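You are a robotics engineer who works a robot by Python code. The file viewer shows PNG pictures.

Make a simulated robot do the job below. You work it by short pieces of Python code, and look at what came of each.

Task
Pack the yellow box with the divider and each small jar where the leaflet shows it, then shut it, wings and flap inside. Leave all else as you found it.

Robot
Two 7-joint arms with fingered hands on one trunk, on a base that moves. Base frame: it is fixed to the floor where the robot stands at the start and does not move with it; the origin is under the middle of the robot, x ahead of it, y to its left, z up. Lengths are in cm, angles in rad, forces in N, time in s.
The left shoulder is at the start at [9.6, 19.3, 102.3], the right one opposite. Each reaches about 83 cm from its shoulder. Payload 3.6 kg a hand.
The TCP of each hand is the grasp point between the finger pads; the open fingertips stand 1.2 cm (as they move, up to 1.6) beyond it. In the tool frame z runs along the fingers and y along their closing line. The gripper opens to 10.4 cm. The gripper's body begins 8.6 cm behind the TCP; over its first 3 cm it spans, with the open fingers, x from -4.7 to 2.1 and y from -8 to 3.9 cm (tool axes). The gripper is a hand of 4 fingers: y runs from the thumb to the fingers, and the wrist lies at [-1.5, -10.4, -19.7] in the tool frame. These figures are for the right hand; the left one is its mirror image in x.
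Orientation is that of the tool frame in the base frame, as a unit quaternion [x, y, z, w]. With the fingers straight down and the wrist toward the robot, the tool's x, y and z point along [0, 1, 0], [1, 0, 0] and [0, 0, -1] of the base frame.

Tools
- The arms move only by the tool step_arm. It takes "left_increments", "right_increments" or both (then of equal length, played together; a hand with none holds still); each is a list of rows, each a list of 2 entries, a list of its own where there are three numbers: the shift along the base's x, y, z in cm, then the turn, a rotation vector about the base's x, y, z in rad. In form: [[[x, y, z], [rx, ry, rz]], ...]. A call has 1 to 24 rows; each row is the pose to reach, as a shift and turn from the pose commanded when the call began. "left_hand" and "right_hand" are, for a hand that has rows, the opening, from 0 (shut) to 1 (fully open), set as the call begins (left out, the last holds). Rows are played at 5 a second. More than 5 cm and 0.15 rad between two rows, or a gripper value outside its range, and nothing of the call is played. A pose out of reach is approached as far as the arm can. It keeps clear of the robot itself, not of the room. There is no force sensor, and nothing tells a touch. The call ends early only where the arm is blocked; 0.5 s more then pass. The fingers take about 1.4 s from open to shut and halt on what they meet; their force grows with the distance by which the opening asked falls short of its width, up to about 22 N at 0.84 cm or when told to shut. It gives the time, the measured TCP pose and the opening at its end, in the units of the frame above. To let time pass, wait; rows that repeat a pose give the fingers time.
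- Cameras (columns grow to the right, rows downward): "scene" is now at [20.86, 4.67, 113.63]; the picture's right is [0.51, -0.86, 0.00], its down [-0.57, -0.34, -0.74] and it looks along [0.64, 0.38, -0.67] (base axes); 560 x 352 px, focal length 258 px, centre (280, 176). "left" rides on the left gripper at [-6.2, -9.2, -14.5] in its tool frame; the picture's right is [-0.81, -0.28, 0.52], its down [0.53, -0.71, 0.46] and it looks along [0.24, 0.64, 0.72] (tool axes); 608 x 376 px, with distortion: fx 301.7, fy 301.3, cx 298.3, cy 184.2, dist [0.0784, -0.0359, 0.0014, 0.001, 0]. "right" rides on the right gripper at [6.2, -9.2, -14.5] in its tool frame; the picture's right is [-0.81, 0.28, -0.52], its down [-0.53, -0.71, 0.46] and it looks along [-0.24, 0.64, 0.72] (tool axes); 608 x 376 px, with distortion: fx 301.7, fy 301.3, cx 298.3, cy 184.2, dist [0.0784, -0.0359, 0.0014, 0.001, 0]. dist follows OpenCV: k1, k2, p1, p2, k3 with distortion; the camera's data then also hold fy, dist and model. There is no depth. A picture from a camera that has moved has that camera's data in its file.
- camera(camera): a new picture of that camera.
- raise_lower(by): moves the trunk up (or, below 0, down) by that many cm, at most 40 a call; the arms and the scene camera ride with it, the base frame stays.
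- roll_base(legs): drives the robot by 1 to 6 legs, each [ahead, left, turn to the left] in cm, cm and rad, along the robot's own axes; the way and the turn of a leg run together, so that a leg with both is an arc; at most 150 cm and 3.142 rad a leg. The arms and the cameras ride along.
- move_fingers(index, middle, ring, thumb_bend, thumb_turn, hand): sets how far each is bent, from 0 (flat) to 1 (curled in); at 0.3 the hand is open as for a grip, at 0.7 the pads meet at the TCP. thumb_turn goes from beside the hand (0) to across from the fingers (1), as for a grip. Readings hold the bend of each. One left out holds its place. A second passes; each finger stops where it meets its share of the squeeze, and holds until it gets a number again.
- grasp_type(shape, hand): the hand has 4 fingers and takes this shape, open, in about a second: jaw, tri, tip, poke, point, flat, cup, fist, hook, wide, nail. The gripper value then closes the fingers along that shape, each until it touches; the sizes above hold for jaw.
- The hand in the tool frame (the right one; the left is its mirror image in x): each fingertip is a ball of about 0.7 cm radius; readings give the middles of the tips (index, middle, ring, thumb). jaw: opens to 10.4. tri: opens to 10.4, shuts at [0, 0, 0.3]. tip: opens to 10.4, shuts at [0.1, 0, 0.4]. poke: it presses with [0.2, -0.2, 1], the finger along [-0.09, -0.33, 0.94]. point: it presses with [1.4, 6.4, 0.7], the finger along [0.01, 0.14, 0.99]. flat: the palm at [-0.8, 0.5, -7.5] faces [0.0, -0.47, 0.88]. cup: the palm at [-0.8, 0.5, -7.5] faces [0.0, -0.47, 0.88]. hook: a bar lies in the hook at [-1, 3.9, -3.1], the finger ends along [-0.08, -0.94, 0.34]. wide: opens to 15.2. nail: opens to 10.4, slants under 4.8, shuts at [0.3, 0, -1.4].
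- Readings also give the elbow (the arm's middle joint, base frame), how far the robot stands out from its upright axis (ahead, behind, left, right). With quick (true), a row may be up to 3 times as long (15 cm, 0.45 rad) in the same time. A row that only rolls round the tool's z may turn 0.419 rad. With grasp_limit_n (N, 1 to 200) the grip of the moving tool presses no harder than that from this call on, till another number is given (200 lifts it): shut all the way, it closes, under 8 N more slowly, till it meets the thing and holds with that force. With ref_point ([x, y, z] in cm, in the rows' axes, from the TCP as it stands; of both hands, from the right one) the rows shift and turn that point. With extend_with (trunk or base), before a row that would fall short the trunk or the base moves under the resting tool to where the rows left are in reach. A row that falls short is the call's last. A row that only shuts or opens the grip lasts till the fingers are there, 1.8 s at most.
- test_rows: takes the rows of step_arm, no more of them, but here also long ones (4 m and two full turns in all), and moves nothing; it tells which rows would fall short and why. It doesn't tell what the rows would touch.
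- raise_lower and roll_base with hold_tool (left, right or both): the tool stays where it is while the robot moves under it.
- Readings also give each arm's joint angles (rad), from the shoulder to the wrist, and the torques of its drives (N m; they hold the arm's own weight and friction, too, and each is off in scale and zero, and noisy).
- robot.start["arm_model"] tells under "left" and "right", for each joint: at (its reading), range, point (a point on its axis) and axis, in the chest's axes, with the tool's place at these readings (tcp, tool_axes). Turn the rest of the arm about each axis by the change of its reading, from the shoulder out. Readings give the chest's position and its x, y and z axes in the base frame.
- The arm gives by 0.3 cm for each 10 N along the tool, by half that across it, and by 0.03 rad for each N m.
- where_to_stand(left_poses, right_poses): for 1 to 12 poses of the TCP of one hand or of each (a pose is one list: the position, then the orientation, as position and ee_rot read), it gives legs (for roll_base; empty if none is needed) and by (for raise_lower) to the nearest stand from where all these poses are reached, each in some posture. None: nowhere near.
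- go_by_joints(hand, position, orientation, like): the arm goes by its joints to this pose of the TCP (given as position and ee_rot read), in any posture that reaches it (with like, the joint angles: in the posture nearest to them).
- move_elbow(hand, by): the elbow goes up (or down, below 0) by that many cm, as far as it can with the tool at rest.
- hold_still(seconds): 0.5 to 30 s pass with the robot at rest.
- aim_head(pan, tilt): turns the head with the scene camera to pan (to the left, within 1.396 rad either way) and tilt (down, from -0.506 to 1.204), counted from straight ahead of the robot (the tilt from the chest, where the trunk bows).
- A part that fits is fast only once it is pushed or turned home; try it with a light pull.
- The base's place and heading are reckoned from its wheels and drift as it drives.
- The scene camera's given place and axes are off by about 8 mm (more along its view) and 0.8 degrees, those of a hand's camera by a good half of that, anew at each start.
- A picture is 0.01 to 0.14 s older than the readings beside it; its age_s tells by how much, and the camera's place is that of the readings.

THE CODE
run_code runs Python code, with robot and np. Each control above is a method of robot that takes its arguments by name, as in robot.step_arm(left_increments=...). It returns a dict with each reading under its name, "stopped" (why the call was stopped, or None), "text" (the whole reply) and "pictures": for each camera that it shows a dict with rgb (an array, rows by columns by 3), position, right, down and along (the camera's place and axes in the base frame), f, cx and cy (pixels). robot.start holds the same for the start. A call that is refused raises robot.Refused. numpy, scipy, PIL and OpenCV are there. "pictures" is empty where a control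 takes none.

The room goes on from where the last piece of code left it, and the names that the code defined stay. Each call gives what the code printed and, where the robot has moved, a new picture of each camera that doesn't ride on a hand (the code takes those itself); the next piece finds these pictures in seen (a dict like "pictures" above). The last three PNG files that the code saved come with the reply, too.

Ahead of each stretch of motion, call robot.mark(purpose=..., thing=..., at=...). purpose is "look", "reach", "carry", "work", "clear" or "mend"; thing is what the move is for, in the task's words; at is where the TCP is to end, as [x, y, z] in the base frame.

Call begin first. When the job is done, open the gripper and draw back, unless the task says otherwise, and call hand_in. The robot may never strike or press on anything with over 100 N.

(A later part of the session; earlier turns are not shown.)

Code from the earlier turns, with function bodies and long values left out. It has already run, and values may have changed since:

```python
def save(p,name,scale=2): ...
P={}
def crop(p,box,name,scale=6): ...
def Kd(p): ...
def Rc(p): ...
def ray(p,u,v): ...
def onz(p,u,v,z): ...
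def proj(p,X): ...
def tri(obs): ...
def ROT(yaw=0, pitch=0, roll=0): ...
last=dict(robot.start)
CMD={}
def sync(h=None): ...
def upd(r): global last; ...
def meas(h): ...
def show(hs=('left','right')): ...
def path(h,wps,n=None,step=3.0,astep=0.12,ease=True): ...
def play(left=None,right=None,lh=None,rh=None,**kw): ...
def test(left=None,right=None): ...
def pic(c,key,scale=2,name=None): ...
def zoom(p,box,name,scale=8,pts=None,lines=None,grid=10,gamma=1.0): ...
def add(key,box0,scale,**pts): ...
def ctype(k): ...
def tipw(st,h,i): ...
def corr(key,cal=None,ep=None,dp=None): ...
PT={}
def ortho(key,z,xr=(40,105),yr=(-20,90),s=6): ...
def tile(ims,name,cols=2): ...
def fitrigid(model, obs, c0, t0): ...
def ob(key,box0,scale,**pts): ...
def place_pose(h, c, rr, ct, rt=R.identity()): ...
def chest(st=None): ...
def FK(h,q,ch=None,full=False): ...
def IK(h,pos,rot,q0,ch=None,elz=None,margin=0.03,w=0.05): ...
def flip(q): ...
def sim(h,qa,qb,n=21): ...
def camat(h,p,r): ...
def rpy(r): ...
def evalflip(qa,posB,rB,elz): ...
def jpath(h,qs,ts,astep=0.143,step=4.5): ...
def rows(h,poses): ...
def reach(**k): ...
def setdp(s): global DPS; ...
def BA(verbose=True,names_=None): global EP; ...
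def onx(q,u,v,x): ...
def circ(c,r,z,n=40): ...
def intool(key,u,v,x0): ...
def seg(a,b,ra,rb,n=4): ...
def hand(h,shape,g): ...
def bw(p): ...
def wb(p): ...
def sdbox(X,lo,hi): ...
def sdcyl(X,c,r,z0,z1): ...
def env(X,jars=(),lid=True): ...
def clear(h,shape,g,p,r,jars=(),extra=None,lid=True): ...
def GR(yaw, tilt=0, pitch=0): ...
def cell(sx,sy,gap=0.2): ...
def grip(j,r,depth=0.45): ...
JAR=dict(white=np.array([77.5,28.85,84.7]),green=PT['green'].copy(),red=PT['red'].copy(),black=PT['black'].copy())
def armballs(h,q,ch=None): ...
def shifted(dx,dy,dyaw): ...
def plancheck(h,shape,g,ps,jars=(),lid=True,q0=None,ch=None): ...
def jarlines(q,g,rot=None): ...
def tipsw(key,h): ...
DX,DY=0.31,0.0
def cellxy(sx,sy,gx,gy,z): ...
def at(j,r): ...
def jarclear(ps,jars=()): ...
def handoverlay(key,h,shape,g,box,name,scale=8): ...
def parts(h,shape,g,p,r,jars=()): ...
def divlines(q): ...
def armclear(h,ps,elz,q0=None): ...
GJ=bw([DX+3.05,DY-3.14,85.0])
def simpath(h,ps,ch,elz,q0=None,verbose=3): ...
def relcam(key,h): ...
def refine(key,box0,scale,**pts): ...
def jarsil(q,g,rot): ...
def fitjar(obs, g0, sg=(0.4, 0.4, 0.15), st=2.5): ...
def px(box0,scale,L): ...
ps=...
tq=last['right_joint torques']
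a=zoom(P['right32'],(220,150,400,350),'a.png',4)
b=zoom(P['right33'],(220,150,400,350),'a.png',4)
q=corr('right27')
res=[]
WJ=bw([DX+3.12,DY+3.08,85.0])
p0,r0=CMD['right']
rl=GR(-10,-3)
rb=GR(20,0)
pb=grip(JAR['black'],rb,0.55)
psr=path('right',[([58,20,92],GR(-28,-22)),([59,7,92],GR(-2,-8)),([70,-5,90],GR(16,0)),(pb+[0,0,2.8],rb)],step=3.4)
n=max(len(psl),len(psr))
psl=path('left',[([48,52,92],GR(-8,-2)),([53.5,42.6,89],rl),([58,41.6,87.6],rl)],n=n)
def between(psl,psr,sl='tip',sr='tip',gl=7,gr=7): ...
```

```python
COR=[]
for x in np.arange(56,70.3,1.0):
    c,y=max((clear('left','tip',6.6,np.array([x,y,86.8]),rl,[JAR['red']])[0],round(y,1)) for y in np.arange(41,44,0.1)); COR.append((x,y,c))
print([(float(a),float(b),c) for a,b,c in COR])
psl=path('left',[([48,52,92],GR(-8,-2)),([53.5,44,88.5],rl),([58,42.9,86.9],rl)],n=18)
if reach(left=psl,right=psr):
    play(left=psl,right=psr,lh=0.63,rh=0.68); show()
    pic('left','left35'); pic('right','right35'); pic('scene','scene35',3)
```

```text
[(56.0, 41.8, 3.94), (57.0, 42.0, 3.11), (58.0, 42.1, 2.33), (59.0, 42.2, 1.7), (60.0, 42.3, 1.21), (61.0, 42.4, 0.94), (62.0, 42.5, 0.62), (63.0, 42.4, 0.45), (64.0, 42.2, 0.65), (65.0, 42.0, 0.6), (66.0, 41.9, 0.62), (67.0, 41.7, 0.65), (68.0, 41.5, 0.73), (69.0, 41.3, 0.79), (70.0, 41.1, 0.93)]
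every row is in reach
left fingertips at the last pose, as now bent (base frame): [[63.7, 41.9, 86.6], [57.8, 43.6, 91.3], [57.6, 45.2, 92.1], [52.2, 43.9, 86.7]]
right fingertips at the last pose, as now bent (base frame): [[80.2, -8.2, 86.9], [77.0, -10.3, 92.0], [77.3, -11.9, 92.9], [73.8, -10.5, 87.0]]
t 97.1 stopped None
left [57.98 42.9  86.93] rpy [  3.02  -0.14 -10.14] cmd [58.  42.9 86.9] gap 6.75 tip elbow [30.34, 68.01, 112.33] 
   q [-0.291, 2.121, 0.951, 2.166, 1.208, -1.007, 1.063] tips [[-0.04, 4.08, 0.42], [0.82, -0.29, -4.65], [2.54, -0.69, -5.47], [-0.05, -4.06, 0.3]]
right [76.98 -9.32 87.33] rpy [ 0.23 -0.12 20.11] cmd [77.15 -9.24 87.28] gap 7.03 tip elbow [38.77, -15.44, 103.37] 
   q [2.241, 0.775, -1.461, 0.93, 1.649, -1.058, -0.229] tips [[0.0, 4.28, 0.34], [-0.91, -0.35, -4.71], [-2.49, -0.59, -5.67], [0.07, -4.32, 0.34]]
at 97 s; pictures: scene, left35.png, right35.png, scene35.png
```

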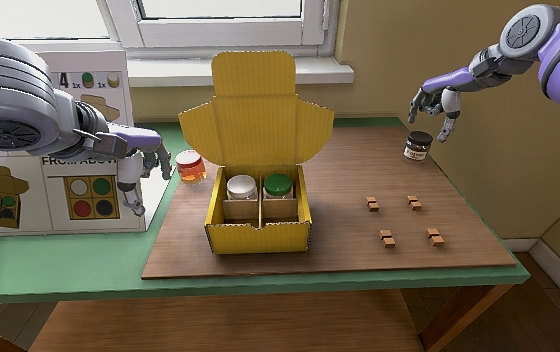

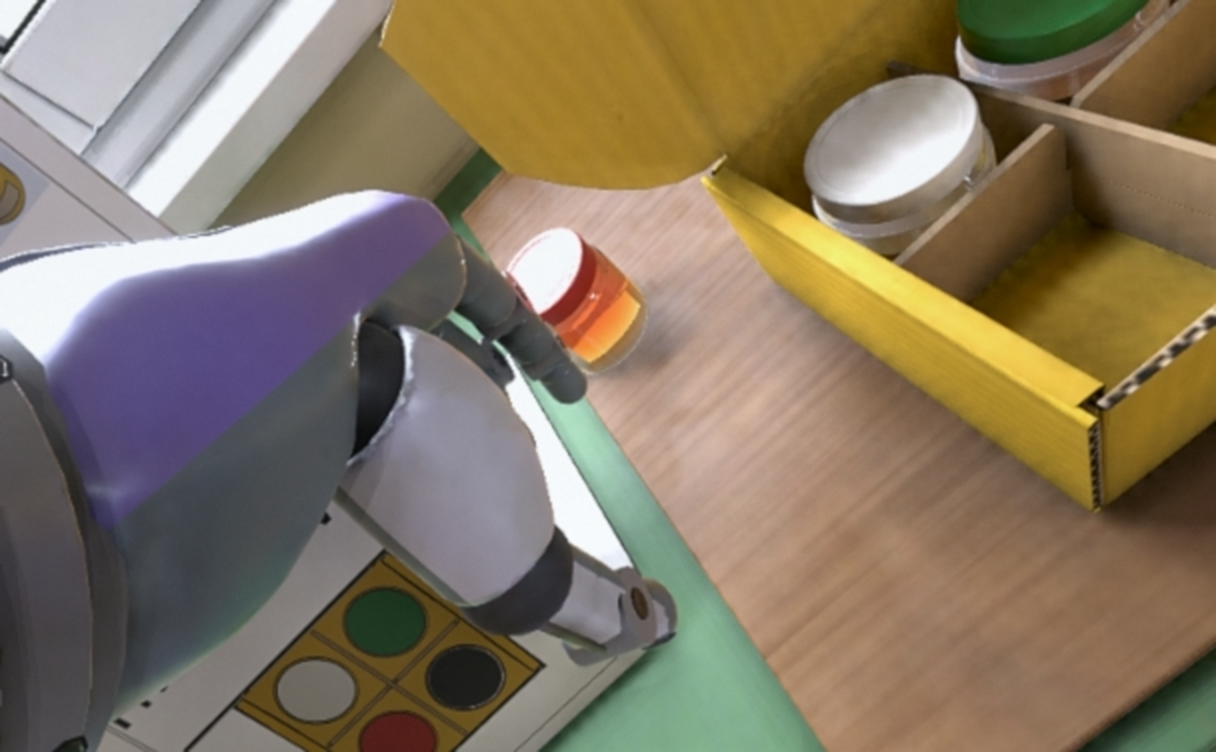

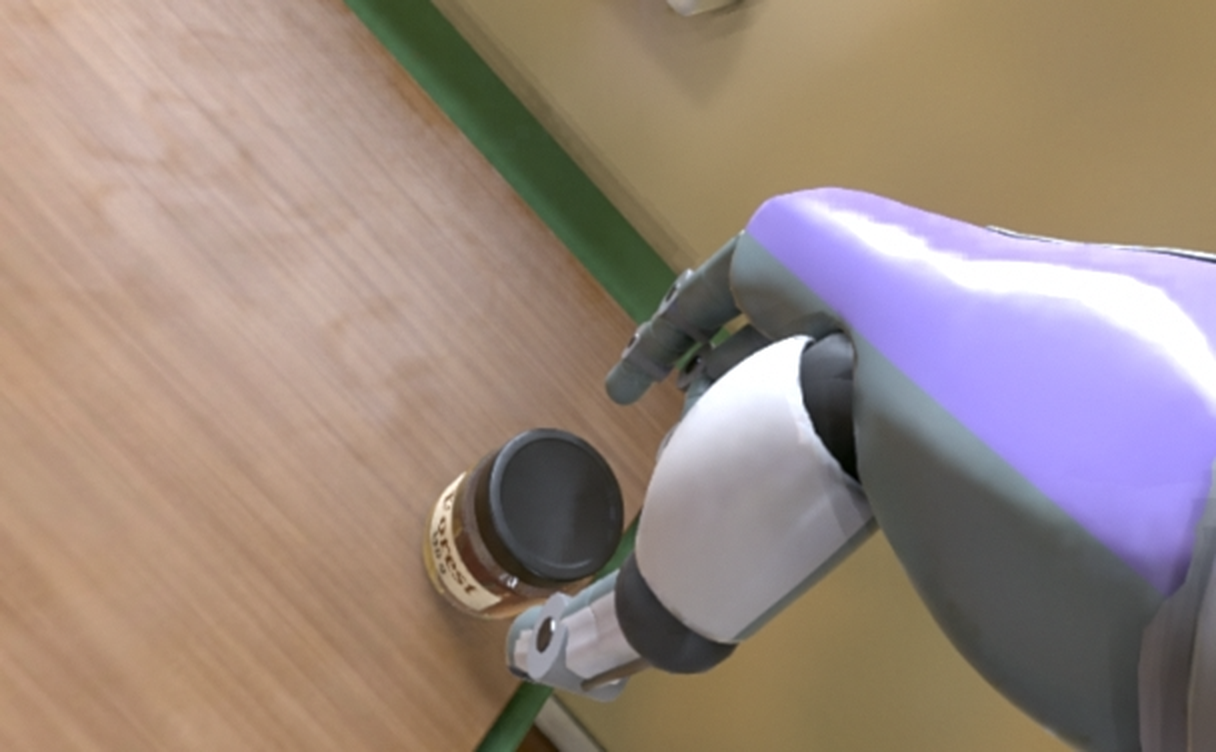

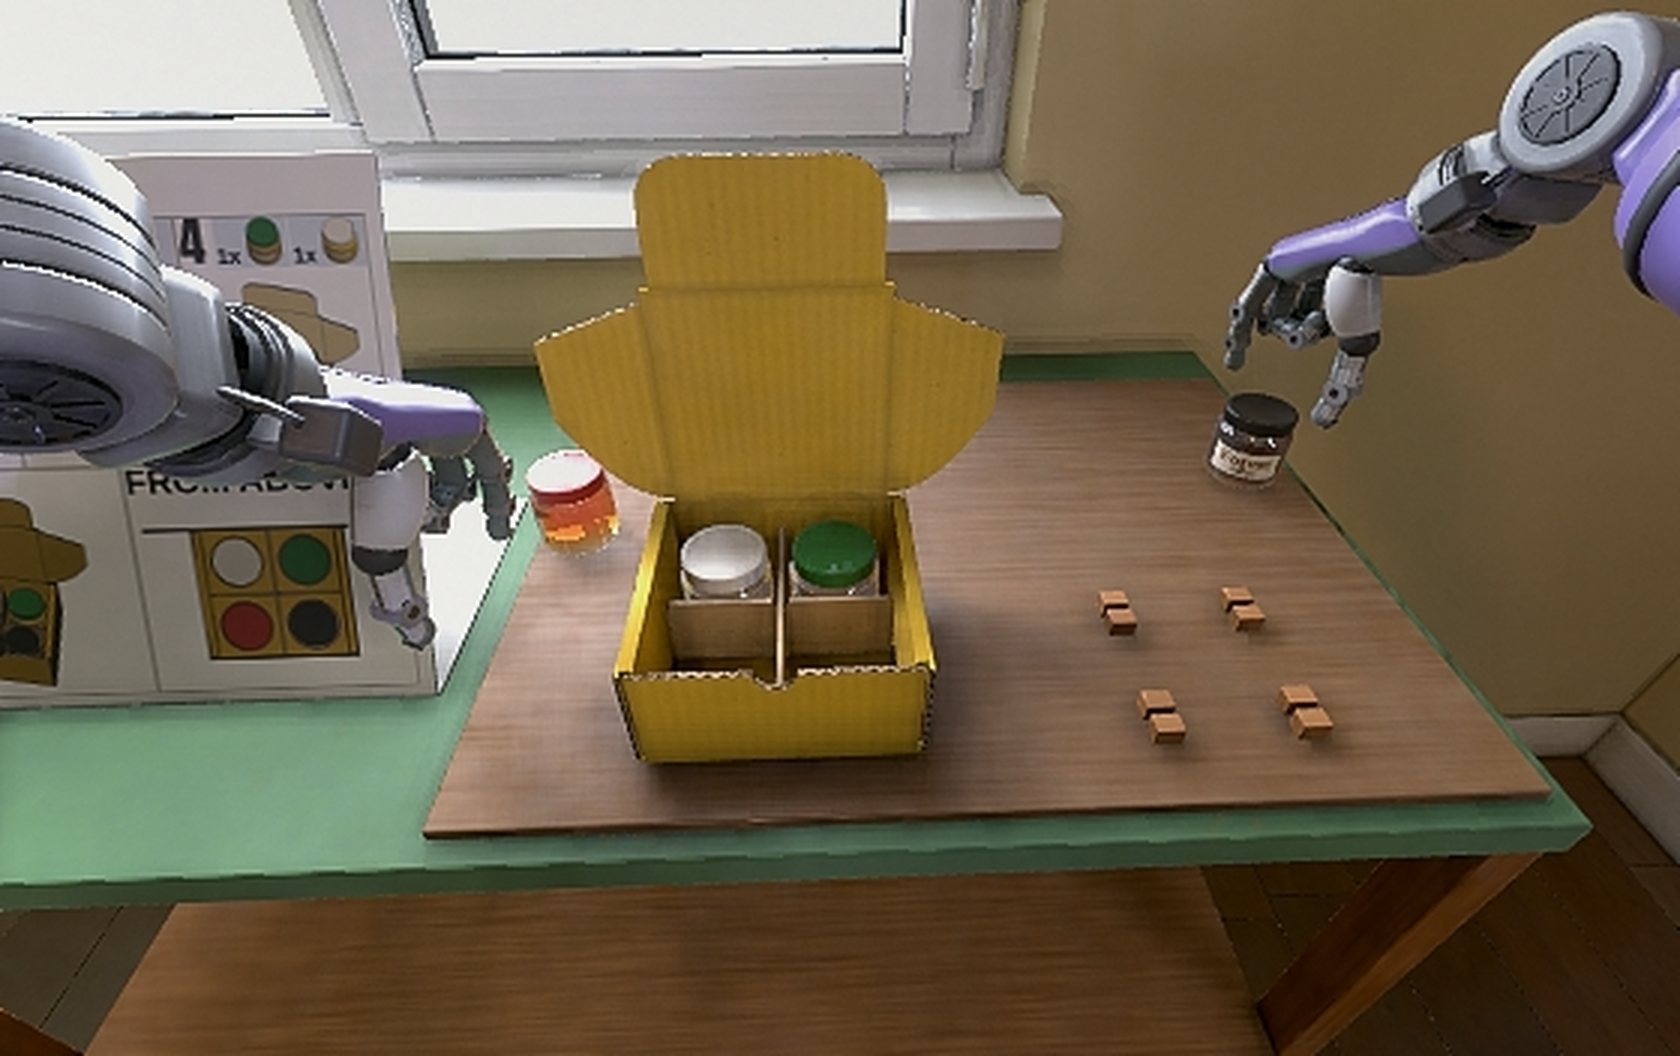

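```python
import inspect
q=corr('left35'); zoom(P['left35'],(150,40,450,300),'a.png',4,lines=jarlines(q,JAR['red']),grid=20)
q=corr('right35'); zoom(P['right35'],(150,120,450,376),'b.png',4,lines=jarlines(q,JAR['black']),grid=20)
save(P['scene35'],'c.png',2)
print(COR)
```

```text
[(np.float64(56.0), np.float64(41.8), 3.94), (np.float64(57.0), np.float64(42.0), 3.11), (np.float64(58.0), np.float64(42.1), 2.33), (np.float64(59.0), np.float64(42.2), 1.7), (np.float64(60.0), np.float64(42.3), 1.21), (np.float64(61.0), np.float64(42.4), 0.94), (np.float64(62.0), np.float64(42.5), 0.62), (np.float64(63.0), np.float64(42.4), 0.45), (np.float64(64.0), np.float64(42.2), 0.65), (np.float64(65.0), np.float64(42.0), 0.6), (np.float64(66.0), np.float64(41.9), 0.62), (np.float64(67.0), np.float64(41.7), 0.65), (np.float64(68.0), np.float64(41.5), 0.73), (np.float64(69.0), np.float64(41.3), 0.79), (np.float64(70.0), np.float64(41.1), 0.93)]
at 97 s; pictures: a.png, b.png, c.png
```

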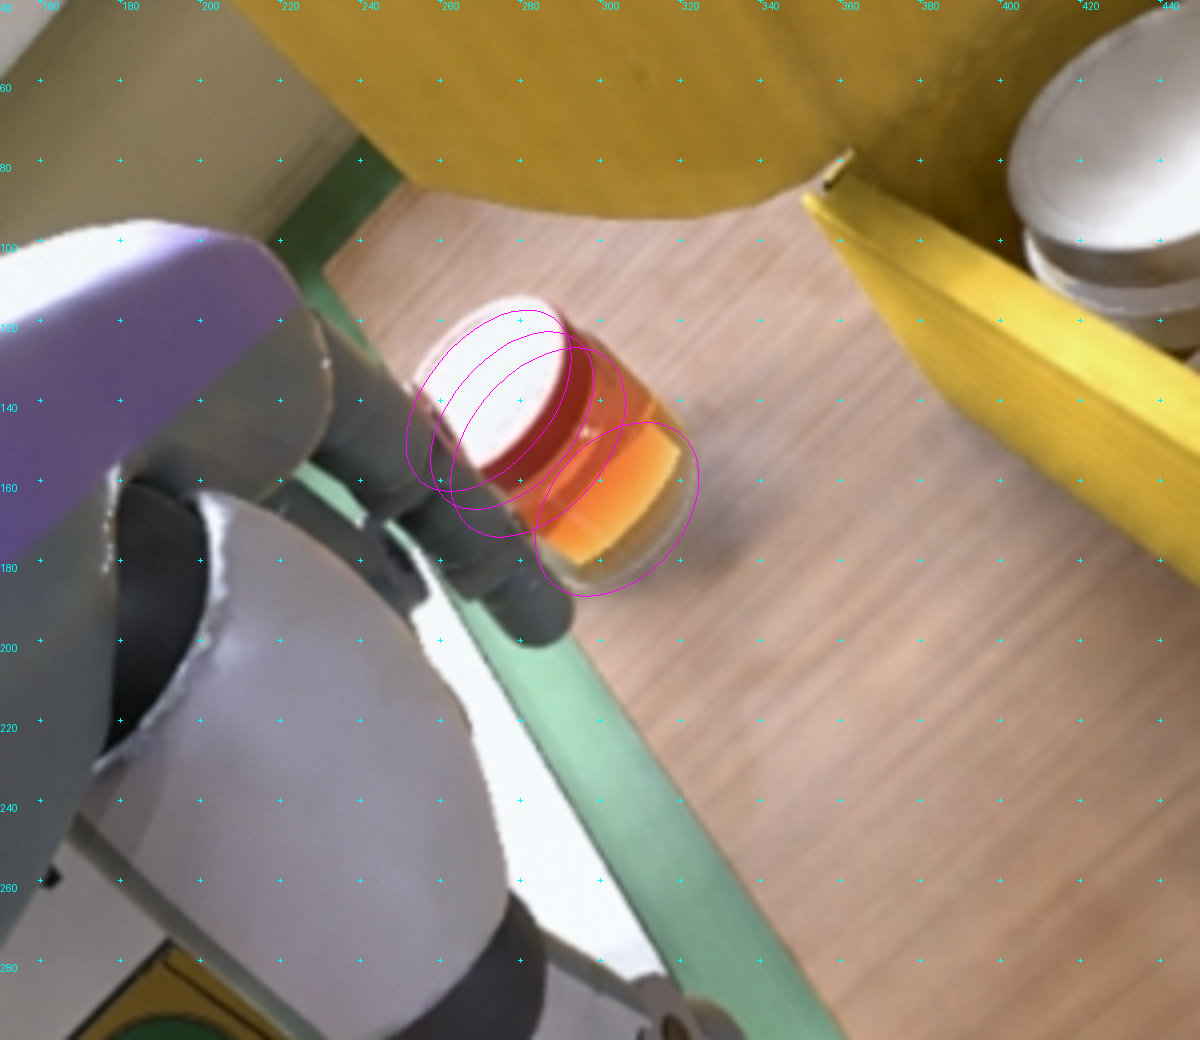

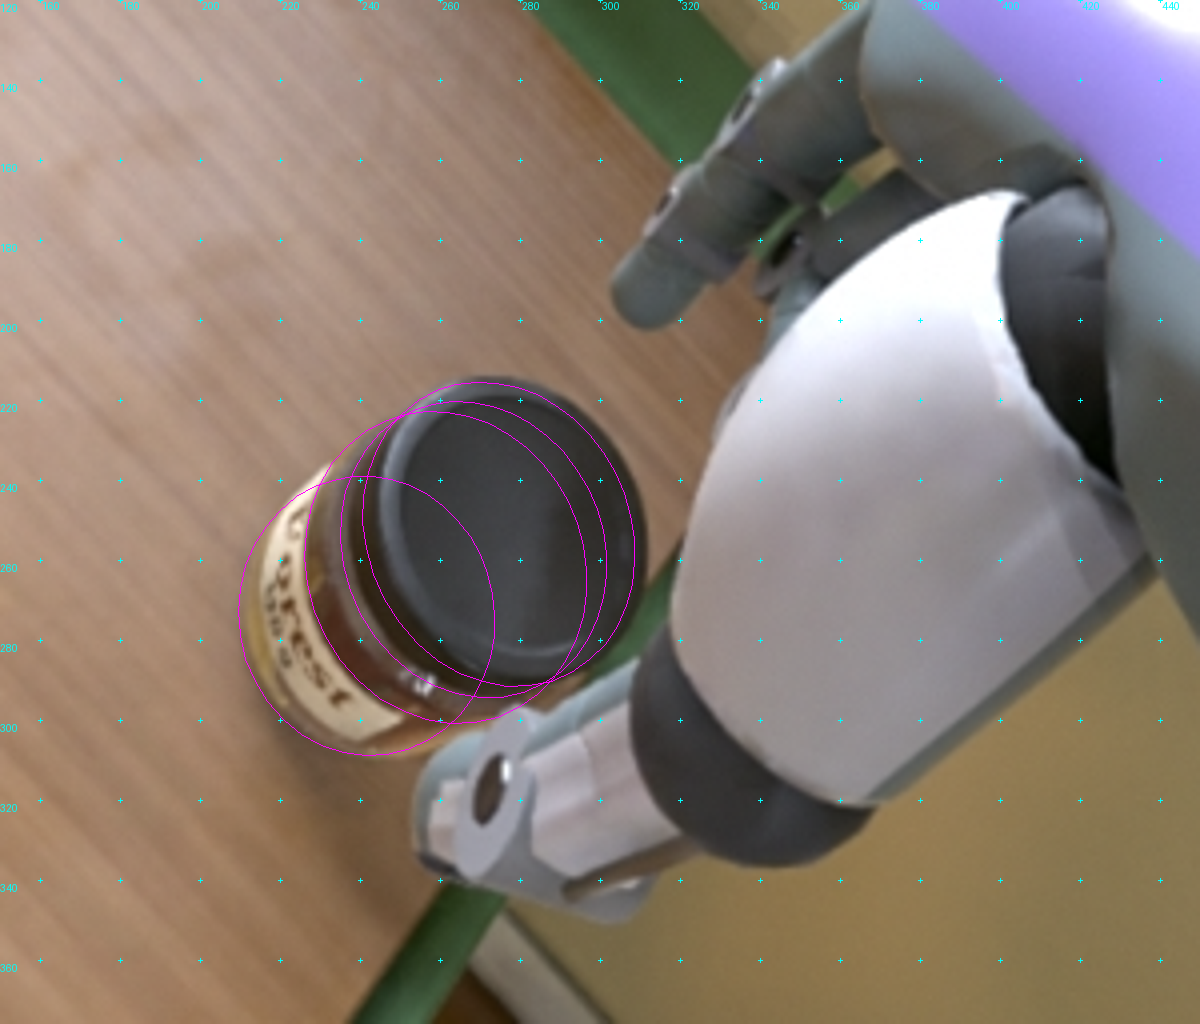

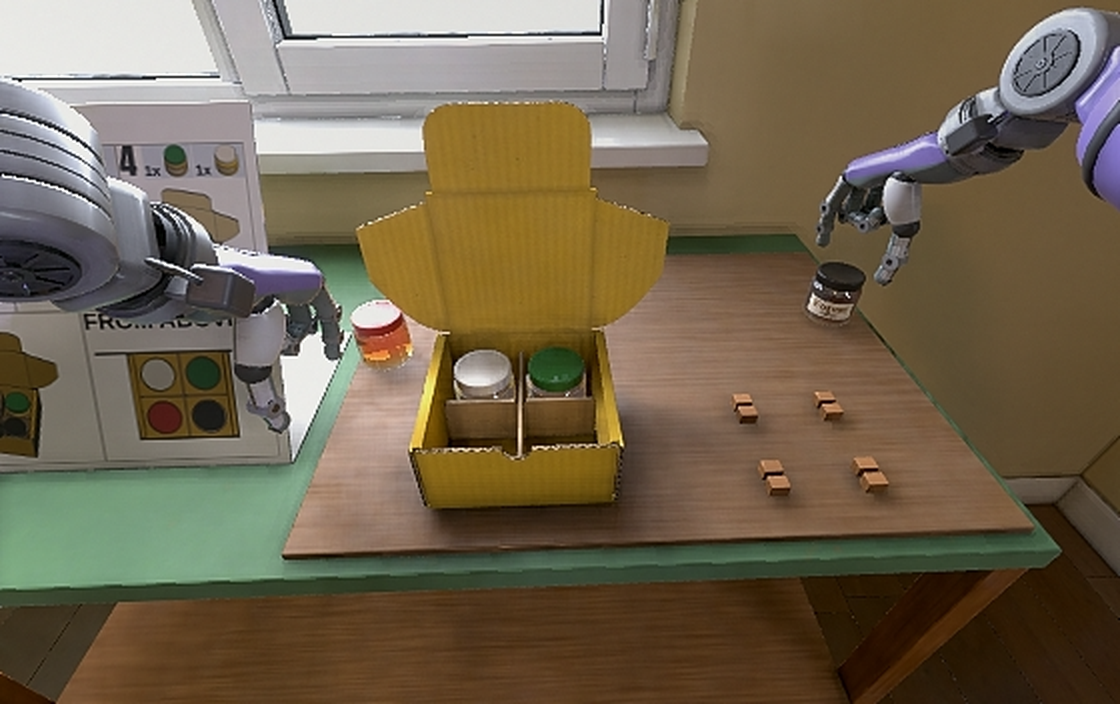

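```python
T=lambda b,s,L:[(b[0]+x/s,b[1]+y/s) for x,y in L]
Ub=T((150,120),4,[(495,376),(580,402),(630,460),(648,540),(636,610),(240,610),(262,690),(310,738),(365,757),(330,466),(270,520),(420,400)])
gb,_=fitjar([('right35',Ub)],JAR['black'],sg=(.6,.6,.1),st=0.3)
Ur=T((150,40),4,[(520,294),(460,315),(418,365),(560,310),(620,355),(680,415),(697,470),(680,530),(640,575),(595,592)])
gr,_=fitjar([('left35',Ur)],JAR['red'],sg=(.6,.6,.1),st=0.3)
q=corr('left35'); zoom(P['left35'],(150,0,500,300),'a.png',3,pts=proj(q,np.array([PT[k] for k in ['wLbo','hingeL','wingLk']])),lines=jarlines(q,gr)+jarlines(q,WJ),grid=20)
q=corr('scene35'); zoom(P['scene35'],(100,30,450,260),'b.png',4,pts=proj(q,np.array(list(PT.values()))),lines=jarlines(q,gr)+jarlines(q,gb),grid=20)
print(meas('left'),meas('right'))
```

```text
top [77.14 -9.28 85.11] box [ 17.44 -35.79  85.11] bottom [ 17.41 -35.78  79.31] tilt [0.07 0.38] res [ 0.5  1.8  1.8  0.4  0.1  1.2  1.4  0.8  0.1 -0.7  0.3 -0. ]
top [70.21 41.03 85.03] box [11.84 14.69 85.03] bottom [11.84 14.69 79.23] tilt [0.03 0.04] res [ 1.1  2.   1.5  0.1  0.3  0.4 -0.1  0.3  1.5  2. ]
(array([57.98, 42.9 , 86.93]), Rotation.from_matrix(array([[ 0.18,  0.98,  0.01],
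                            [ 0.98, -0.18,  0.05],
                            [ 0.05,  0.  , -1.  ]]))) (array([76.98, -9.32, 87.33]), Rotation.from_matrix(array([[-0.34,  0.94,  0.  ],
                            [ 0.94,  0.34,  0.  ],
                            [ 0.  ,  0.  , -1.  ]])))
at 97 s; pictures: a.png, b.png
```

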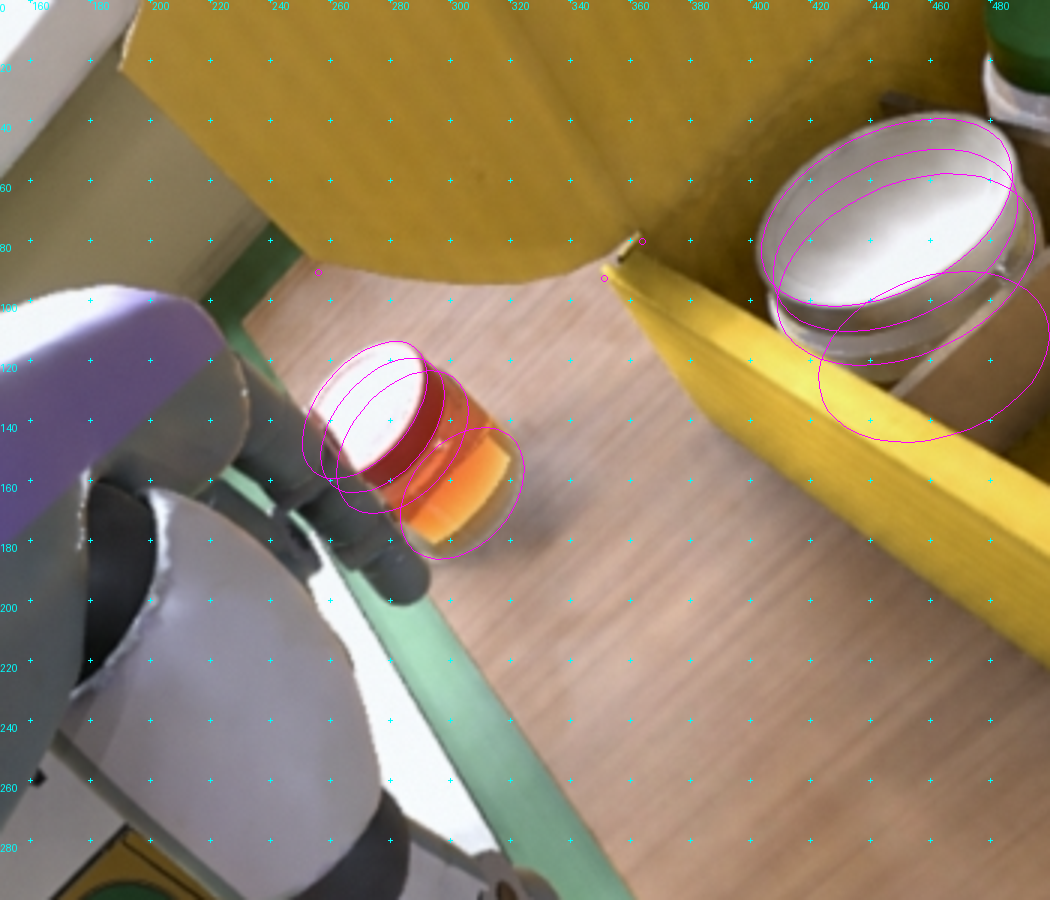

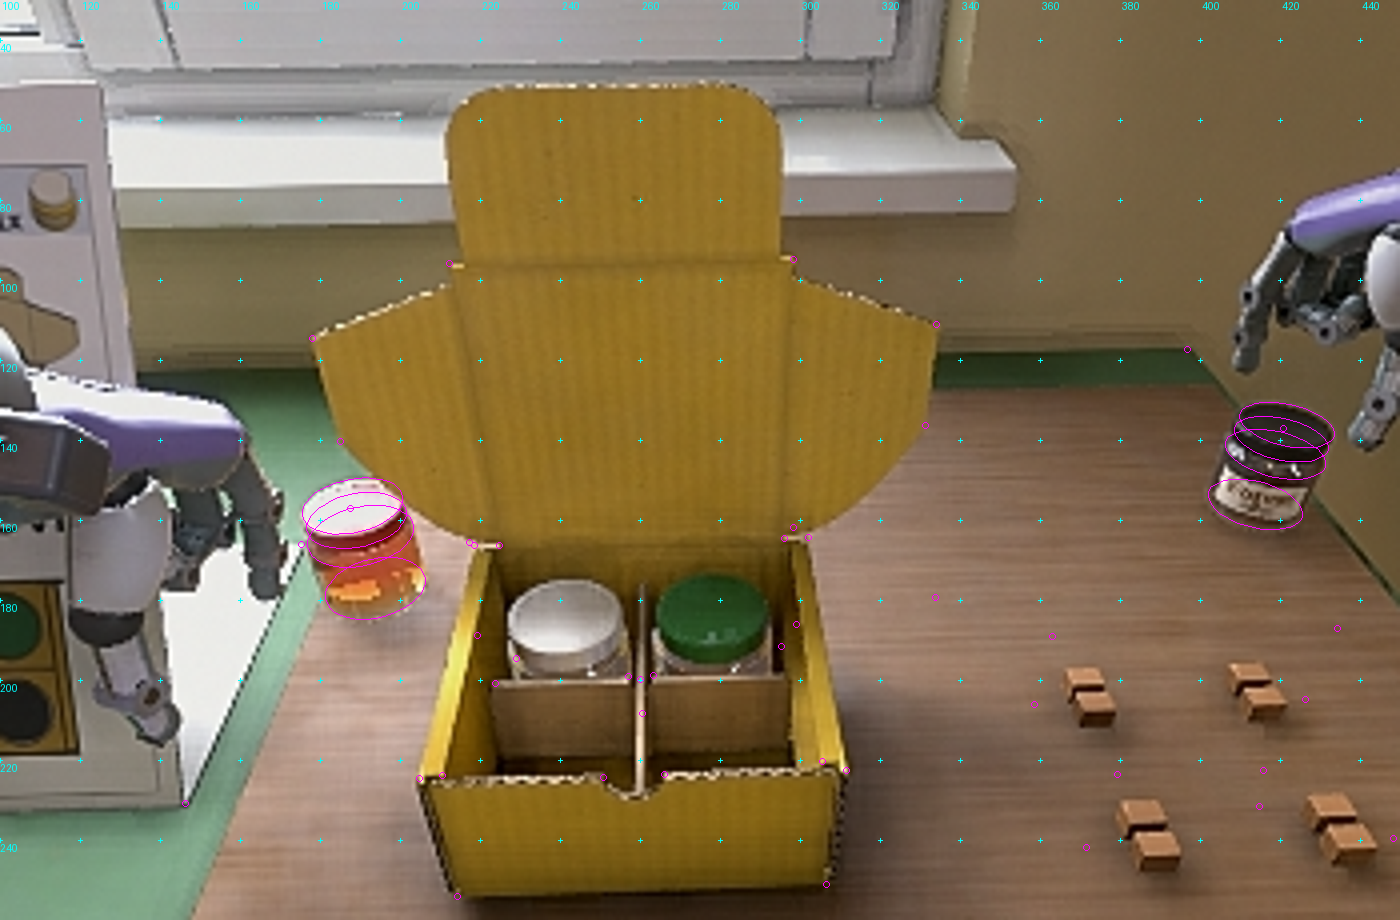

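```python
pl=grip(JAR['red'],rl,0.55); print(pl, pb)
wp=[((62,42.5,86.85),rl),((65,42.05,86.8),rl),((68,41.5,86.8),rl),((pl[0],pl[1],86.6),rl)]
psl=path('left',wp,step=2.2)
plancheck('left','tip',6.5,psl,[JAR['red']])
print([clear('left','tip',6.5,p,r,[JAR['red']]) for p,r in psl])
print(clear('left','tip',6.5,pl,rl,[]))
ok=reach(left=psl+[(pl,rl)]); print(ok)
if ok:
    robot.mark(purpose='reach',thing='red jar',at=pl.tolist())
    r=play(left=psl); show(['left'])
    pic('left','left36'); pic('scene','scene36')
```

```text
[70.25 41.23 84.48] [77.15 -9.24 84.48]
min clearance (0.46, 'lid', 11) row 2 of 7
[(1.17, 'leaf', 28), (0.79, 'leaf', 30), (0.46, 'lid', 11), (0.58, 'leaf', 55), (0.71, 'lid', 47), (0.73, 'leaf', 57), (0.71, 'leaf', 58)]
(0.59, 'leaf', 58)
every row is in reach
left fingertips at the last pose, as now bent (base frame): [[74.2, 40.5, 84.1], [70.1, 41.8, 89.2], [69.9, 43.5, 90.1], [66.2, 41.9, 84.2]]
True
t 98.8 stopped None
left [70.27 41.24 86.59] rpy [  2.93  -0.07 -10.14] cmd [70.25 41.23 86.6 ] gap 6.75 tip elbow [37.8, 61.18, 112.39] 
   q [-0.48, 2.421, 1.012, 1.628, 1.384, -0.85, 0.831] tips [[-0.04, 4.08, 0.42], [0.82, -0.29, -4.65], [2.54, -0.69, -5.47], [-0.05, -4.06, 0.3]]
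at 99 s; pictures: scene, left36.png, scene36.png
```

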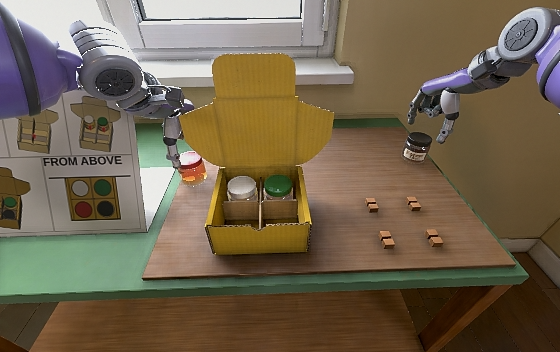

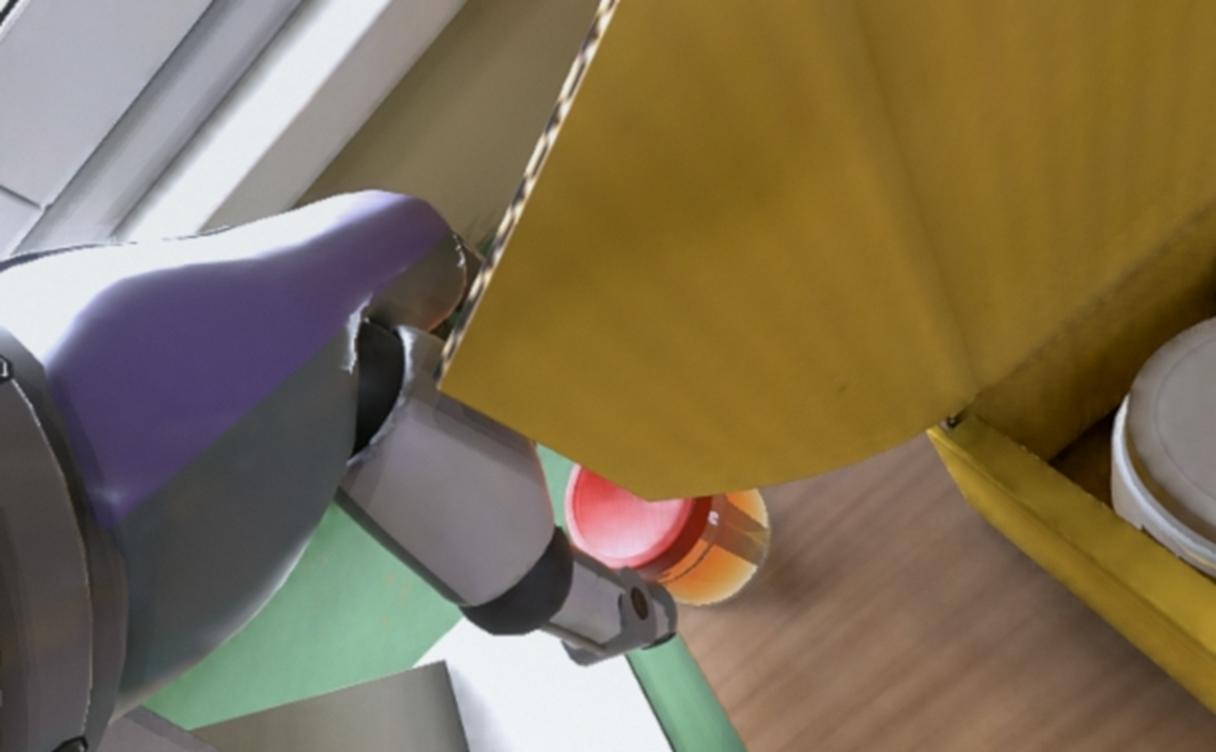

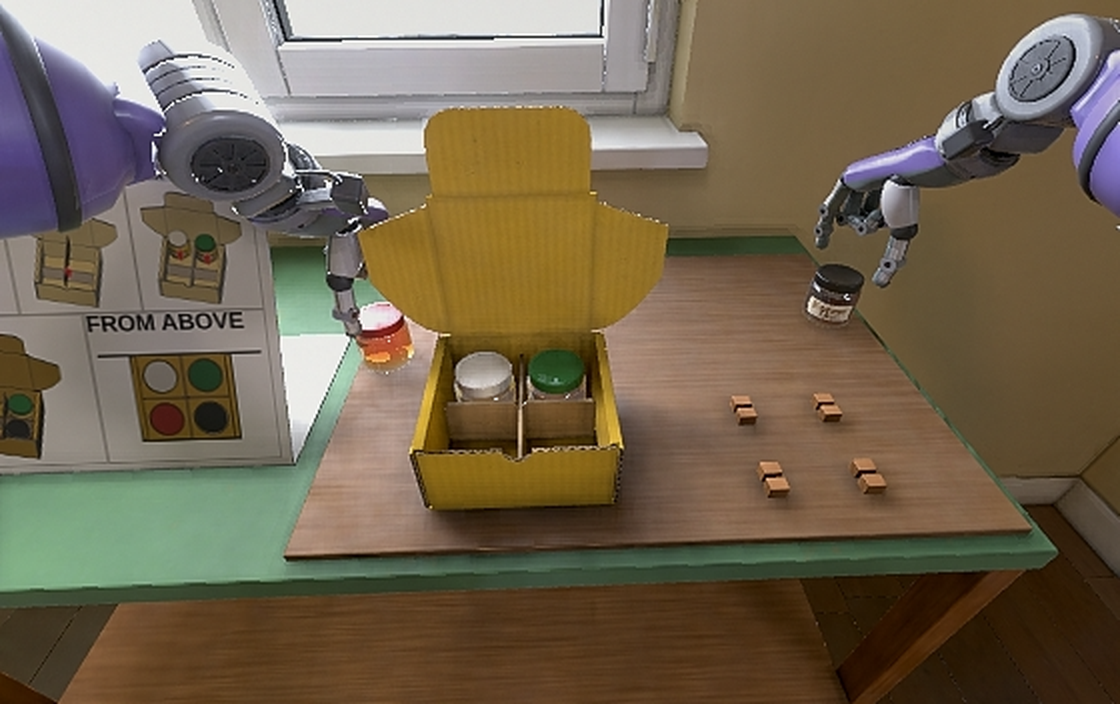

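```python
q=corr('left36'); zoom(P['left36'],(180,150,500,340),'a.png',4,pts=proj(q,np.array([PT[k] for k in ['wLbo','hingeL','wingLk','wingL']])),lines=jarlines(q,JAR['red'])+jarlines(q,WJ),grid=20)
print(tipsw('left36','left'))
print(proj(q,tipsw('left36','left')))
Ur=T((0,0),2,[(566,500),(572,470),(575,545),(600,565),(690,603),(720,598),(755,572),(770,535),(762,495)])
gr,_=fitjar([('left36',Ur)],JAR['red'],sg=(.6,.6,.05),st=0.3)
```

```text
[array([74.28, 40.5 , 86.17]), array([66.27, 41.92, 86.28])]
[[282.28 193.68]
 [319.71 307.12]]
top [70.44 41.02 84.76] box [12.07 14.67 84.76] bottom [12.06 14.63 78.96] tilt [-0.35  0.07] res [ 0.8  1.2  1.4  0.1  0.1 -0.9  0.4  1.7  1.3]
at 99 s; pictures: a.png
```

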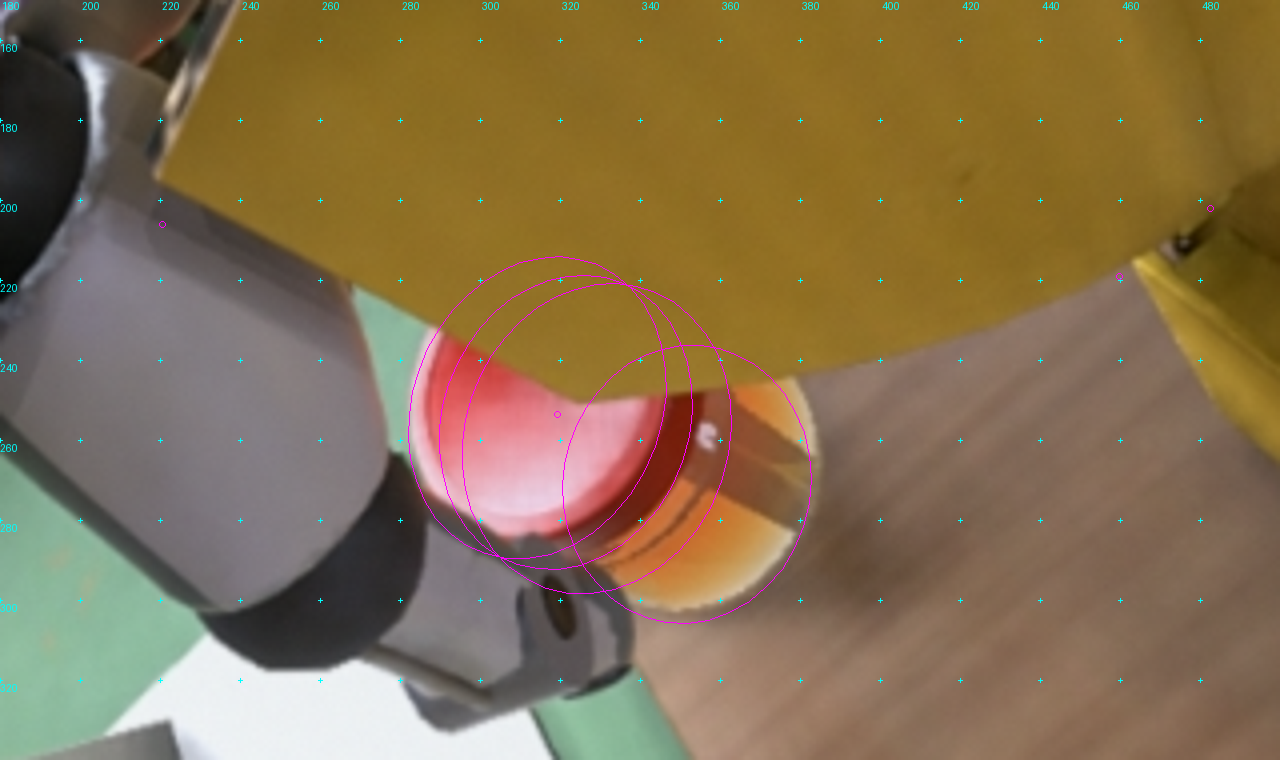

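```python
JAR['red']=np.array([70.35,41.12,84.68]); pl=grip(JAR['red'],rl,0.55); pb=grip([77.2,-9.26,84.68],rb,0.55)
psl=path('left',[(pl,rl)],n=3); psr=path('right',[(pb,rb)],n=3)
plancheck('left','tip',6.7,psl,[JAR['red']])
if reach(left=psl,right=psr):
    robot.mark(purpose='reach',thing='red jar and black jar',at=pl.tolist())
    r=play(left=psl,right=psr)
    r=play(left=[psl[-1]]*2,right=[psr[-1]]*2,lh=0.0,rh=0.0,grasp_limit_n=15)
    show(['left','right'])
    pic('left','left37'); pic('right','right37'); pic('scene','scene37')
```

```text
min clearance (0.67, 'leaf', 58) row 0 of 3
every row is in reach
left fingertips at the last pose, as now bent (base frame): [[74.3, 40.4, 84.1], [70.2, 41.7, 89.2], [70.0, 43.4, 90.1], [66.3, 41.8, 84.2]]
right fingertips at the last pose, as now bent (base frame): [[81.1, -7.9, 84.1], [77.0, -10.3, 89.2], [77.3, -11.9, 90.1], [73.1, -10.8, 84.2]]
t 102.1 stopped None
left [70.47 41.19 84.63] rpy [  2.95  -0.23 -10.07] cmd [70.35 41.1  84.48] gap 4.23 tip elbow [38.21, 60.79, 111.99] 
   q [-0.513, 2.429, 0.995, 1.628, 1.339, -0.815, 0.869] tips [[-0.02, 2.74, 0.46], [0.8, -0.31, -5.7], [2.53, -0.63, -6.49], [0.02, -3.14, 0.27]]
right [77.27 -9.32 84.66] rpy [-0.03 -0.16 20.11] cmd [77.2  -9.26 84.48] gap 4.39 tip elbow [38.86, -15.76, 102.34] 
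   q [2.178, 0.771, -1.454, 0.929, 1.637, -1.004, -0.236] tips [[-0.03, 3.13, 0.39], [-0.86, -0.38, -5.42], [-2.54, -0.56, -6.18], [-0.03, -2.75, 0.31]]
at 102 s; pictures: scene, left37.png, right37.png, scene37.png
```

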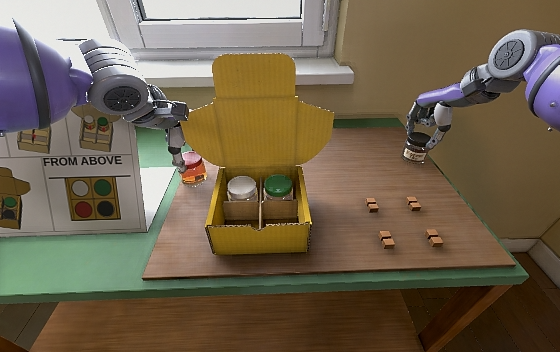

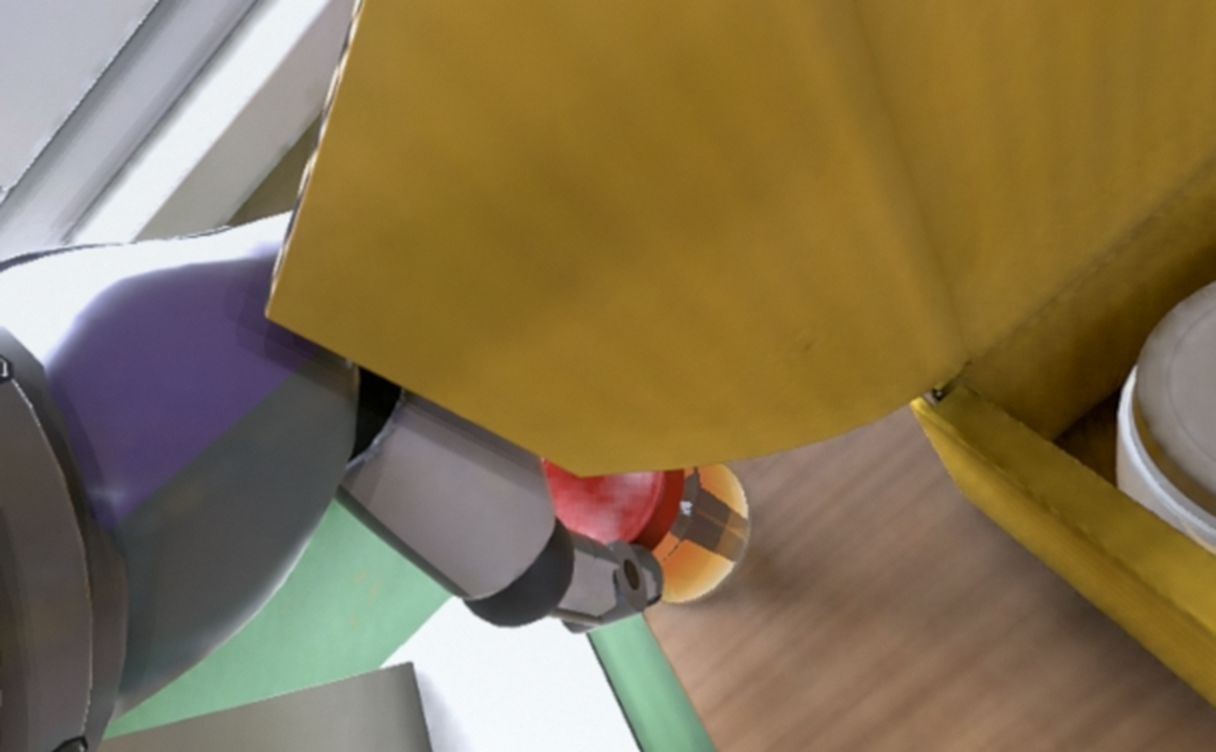

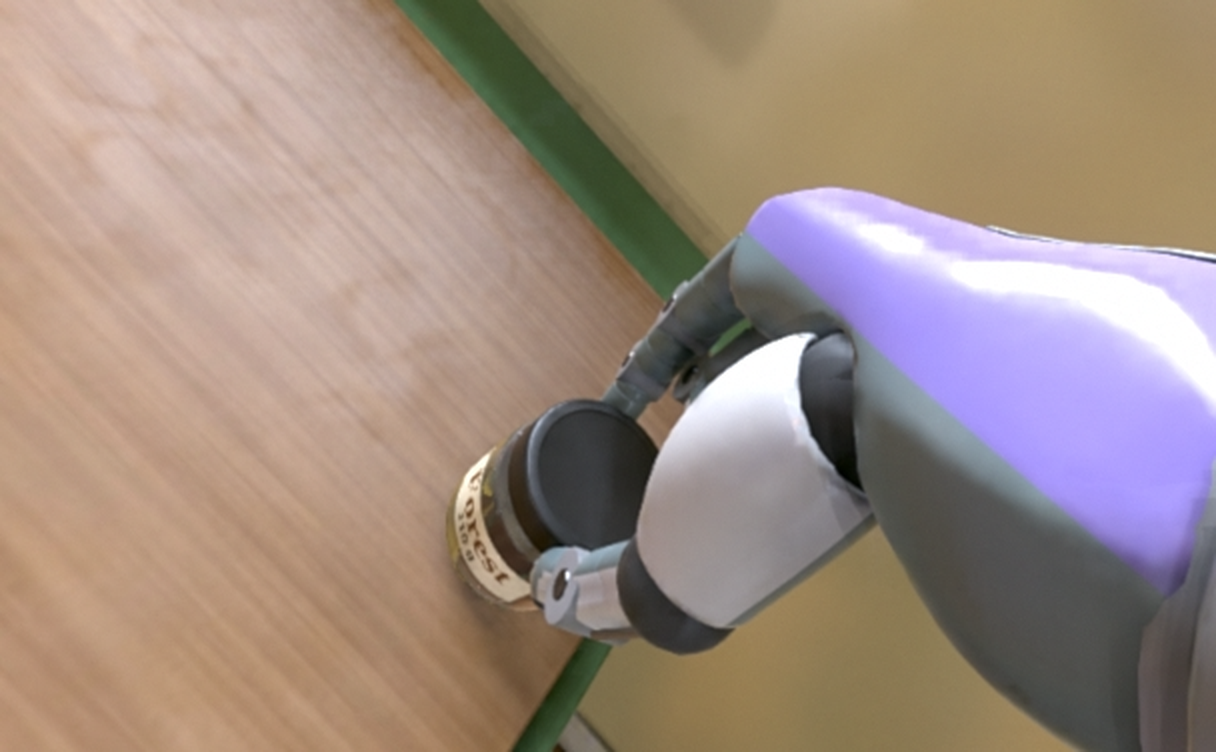

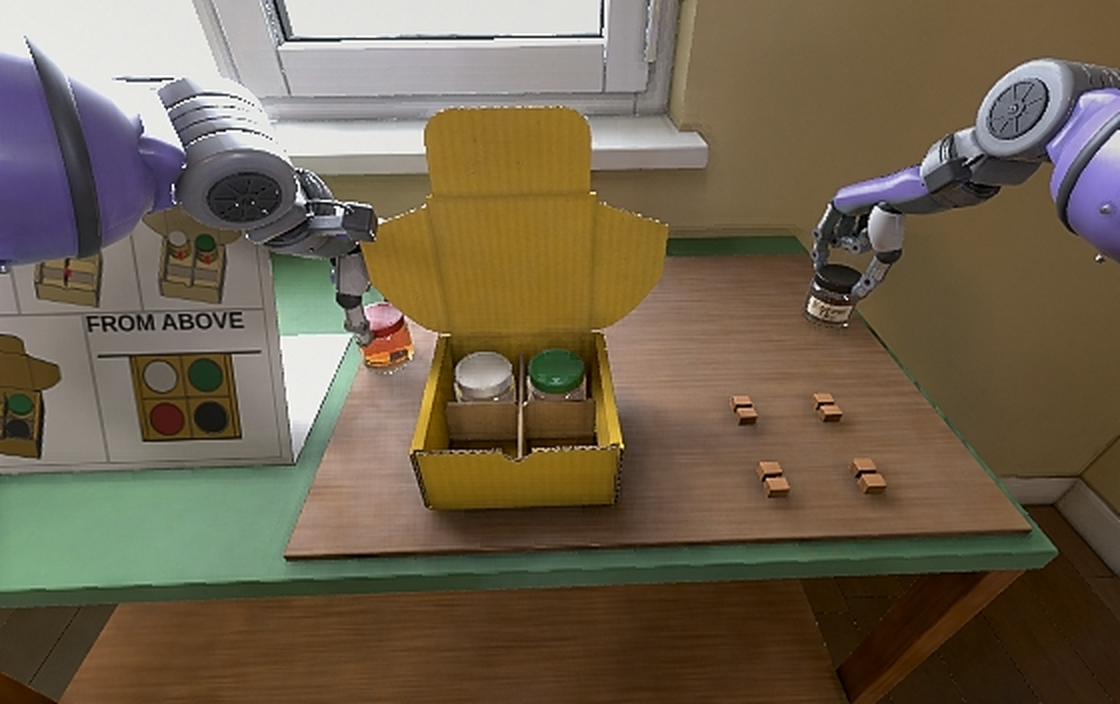

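```python
OFFL=np.array([0,-0.2,-0.15]); OFFR=np.array([0,0.19,-0.15])
OFF=OFFL
rp=GR(-42,-3)
tgt=cellxy(-1,1,0.35,0.4,90.3); print(tgt)
wp=[((70.3,41.15,86.5),rl),((68,41.5,86.9),rl),((65,42.05,86.9),rl),((62,42.5,86.9),rl),((59,42.2,88.3),rl),at((56.3,39.5,92.3),GR(-18,-3)),at((55.6,34,93.0),GR(-32,-3)),at(tgt+[0,0.3,2.5],rp),at(tgt,rp)]
psl=path('left',wp,step=2.8)
plancheck('left','tip',4.3,psl,[GJ,WJ]); jarclear(psl[1:],[GJ,WJ])
print([clear('left','tip',4.3,p,r,[GJ,WJ])[:2] for p,r in psl])
OFF=OFFR
rq=GR(45,0)
wr=[(pb+[-0.5,0.3,3],rb),at((68,-3,92),GR(30,0)),at((58,4,93),GR(40,0))]
psr=path('right',wr,n=len(psl))
plancheck('right','tip',4.3,psr,[GJ,WJ]); jarclear(psr[2:],[GJ,WJ])
print(between(psl,psr))
print(len(psl),reach(left=psl,right=psr))
for yaw in (30,45,60,-45):
    for tl in (0,3,-3):
        p=at(cellxy(-1,-1,0.2,0.25,85.05),GR(yaw,tl)); print(yaw,tl,clear('right','tip',4.3,*p,[GJ,WJ,cellxy(-1,1,.2,.25,85.05)]),clear('right','tip',5.3,*p,[GJ,WJ,cellxy(-1,1,.2,.25,85.05)]))
OFF=OFFL
for yaw in (-30,-42,-50):
    p=at(cellxy(-1,1,0.2,0.25,85.05),GR(yaw,-3)); print(yaw,clear('left','tip',4.3,*p,[GJ,WJ]),clear('left','tip',5.3,*p,[GJ,WJ]))
```

```text
[55.53 29.15 90.3 ]
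min clearance (0.54, 'leaf', 55) row 3 of 14
jar clearance (0.99, 'wallL')
[(0.74, 'leaf'), (0.81, 'leaf'), (0.68, 'leaf'), (0.54, 'leaf'), (0.6, 'leaf'), (1.66, 'lid'), (2.55, 'lid'), (3.7, 'lid'), (4.51, 'lid'), (4.54, 'lid'), (4.16, 'lid'), (4.21, 'lid'), (4.22, 'lid'), (3.37, 'wallL')]
min clearance (5.75, 'table', 0) row 0 of 14
jar clearance (3.73, 'table')
hand to hand 16.55 row 13
16.553154626355212
every row is in reach
left fingertips at the last pose, as now bent (base frame): [[57.7, 27.2, 89.8], [55.8, 29.6, 95.9], [56.7, 31.0, 96.8], [53.4, 31.1, 89.9]]
right fingertips at the last pose, as now bent (base frame): [[60.1, 5.8, 92.5], [58.0, 2.8, 98.3], [58.9, 1.5, 99.1], [55.7, 2.1, 92.6]]
14 True
30 0 (-0.1, 'front', 36) (-0.34, 'front', 36)
30 3 (-0.13, 'front', 36) (-0.36, 'front', 36)
30 -3 (-0.07, 'front', 36) (-0.31, 'front', 36)
45 0 (0.25, 'wallR', 36) (0.04, 'wallR', 36)
45 3 (0.3, 'wallR', 36) (0.09, 'wallR', 36)
45 -3 (0.2, 'wallR', 36) (-0.01, 'wallR', 36)
60 0 (-0.31, 'wallR', 36) (-0.52, 'wallR', 36)
60 3 (-0.28, 'wallR', 36) (-0.5, 'wallR', 36)
60 -3 (-0.34, 'wallR', 36) (-0.54, 'wallR', 36)
-45 0 (0.37, 'div', 34) (0.18, 'div', 34)
-45 3 (0.38, 'div', 34) (0.19, 'div', 34)
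-45 -3 (0.36, 'div', 34) (0.18, 'div', 34)
-30 (0.13, 'div', 0) (-0.01, 'front', 36)
-42 (0.34, 'div', 0) (0.14, 'div', 0)
-50 (0.21, 'div', 0) (-0.0, 'wallL', 36)
at 102 s; pictures: scene
```

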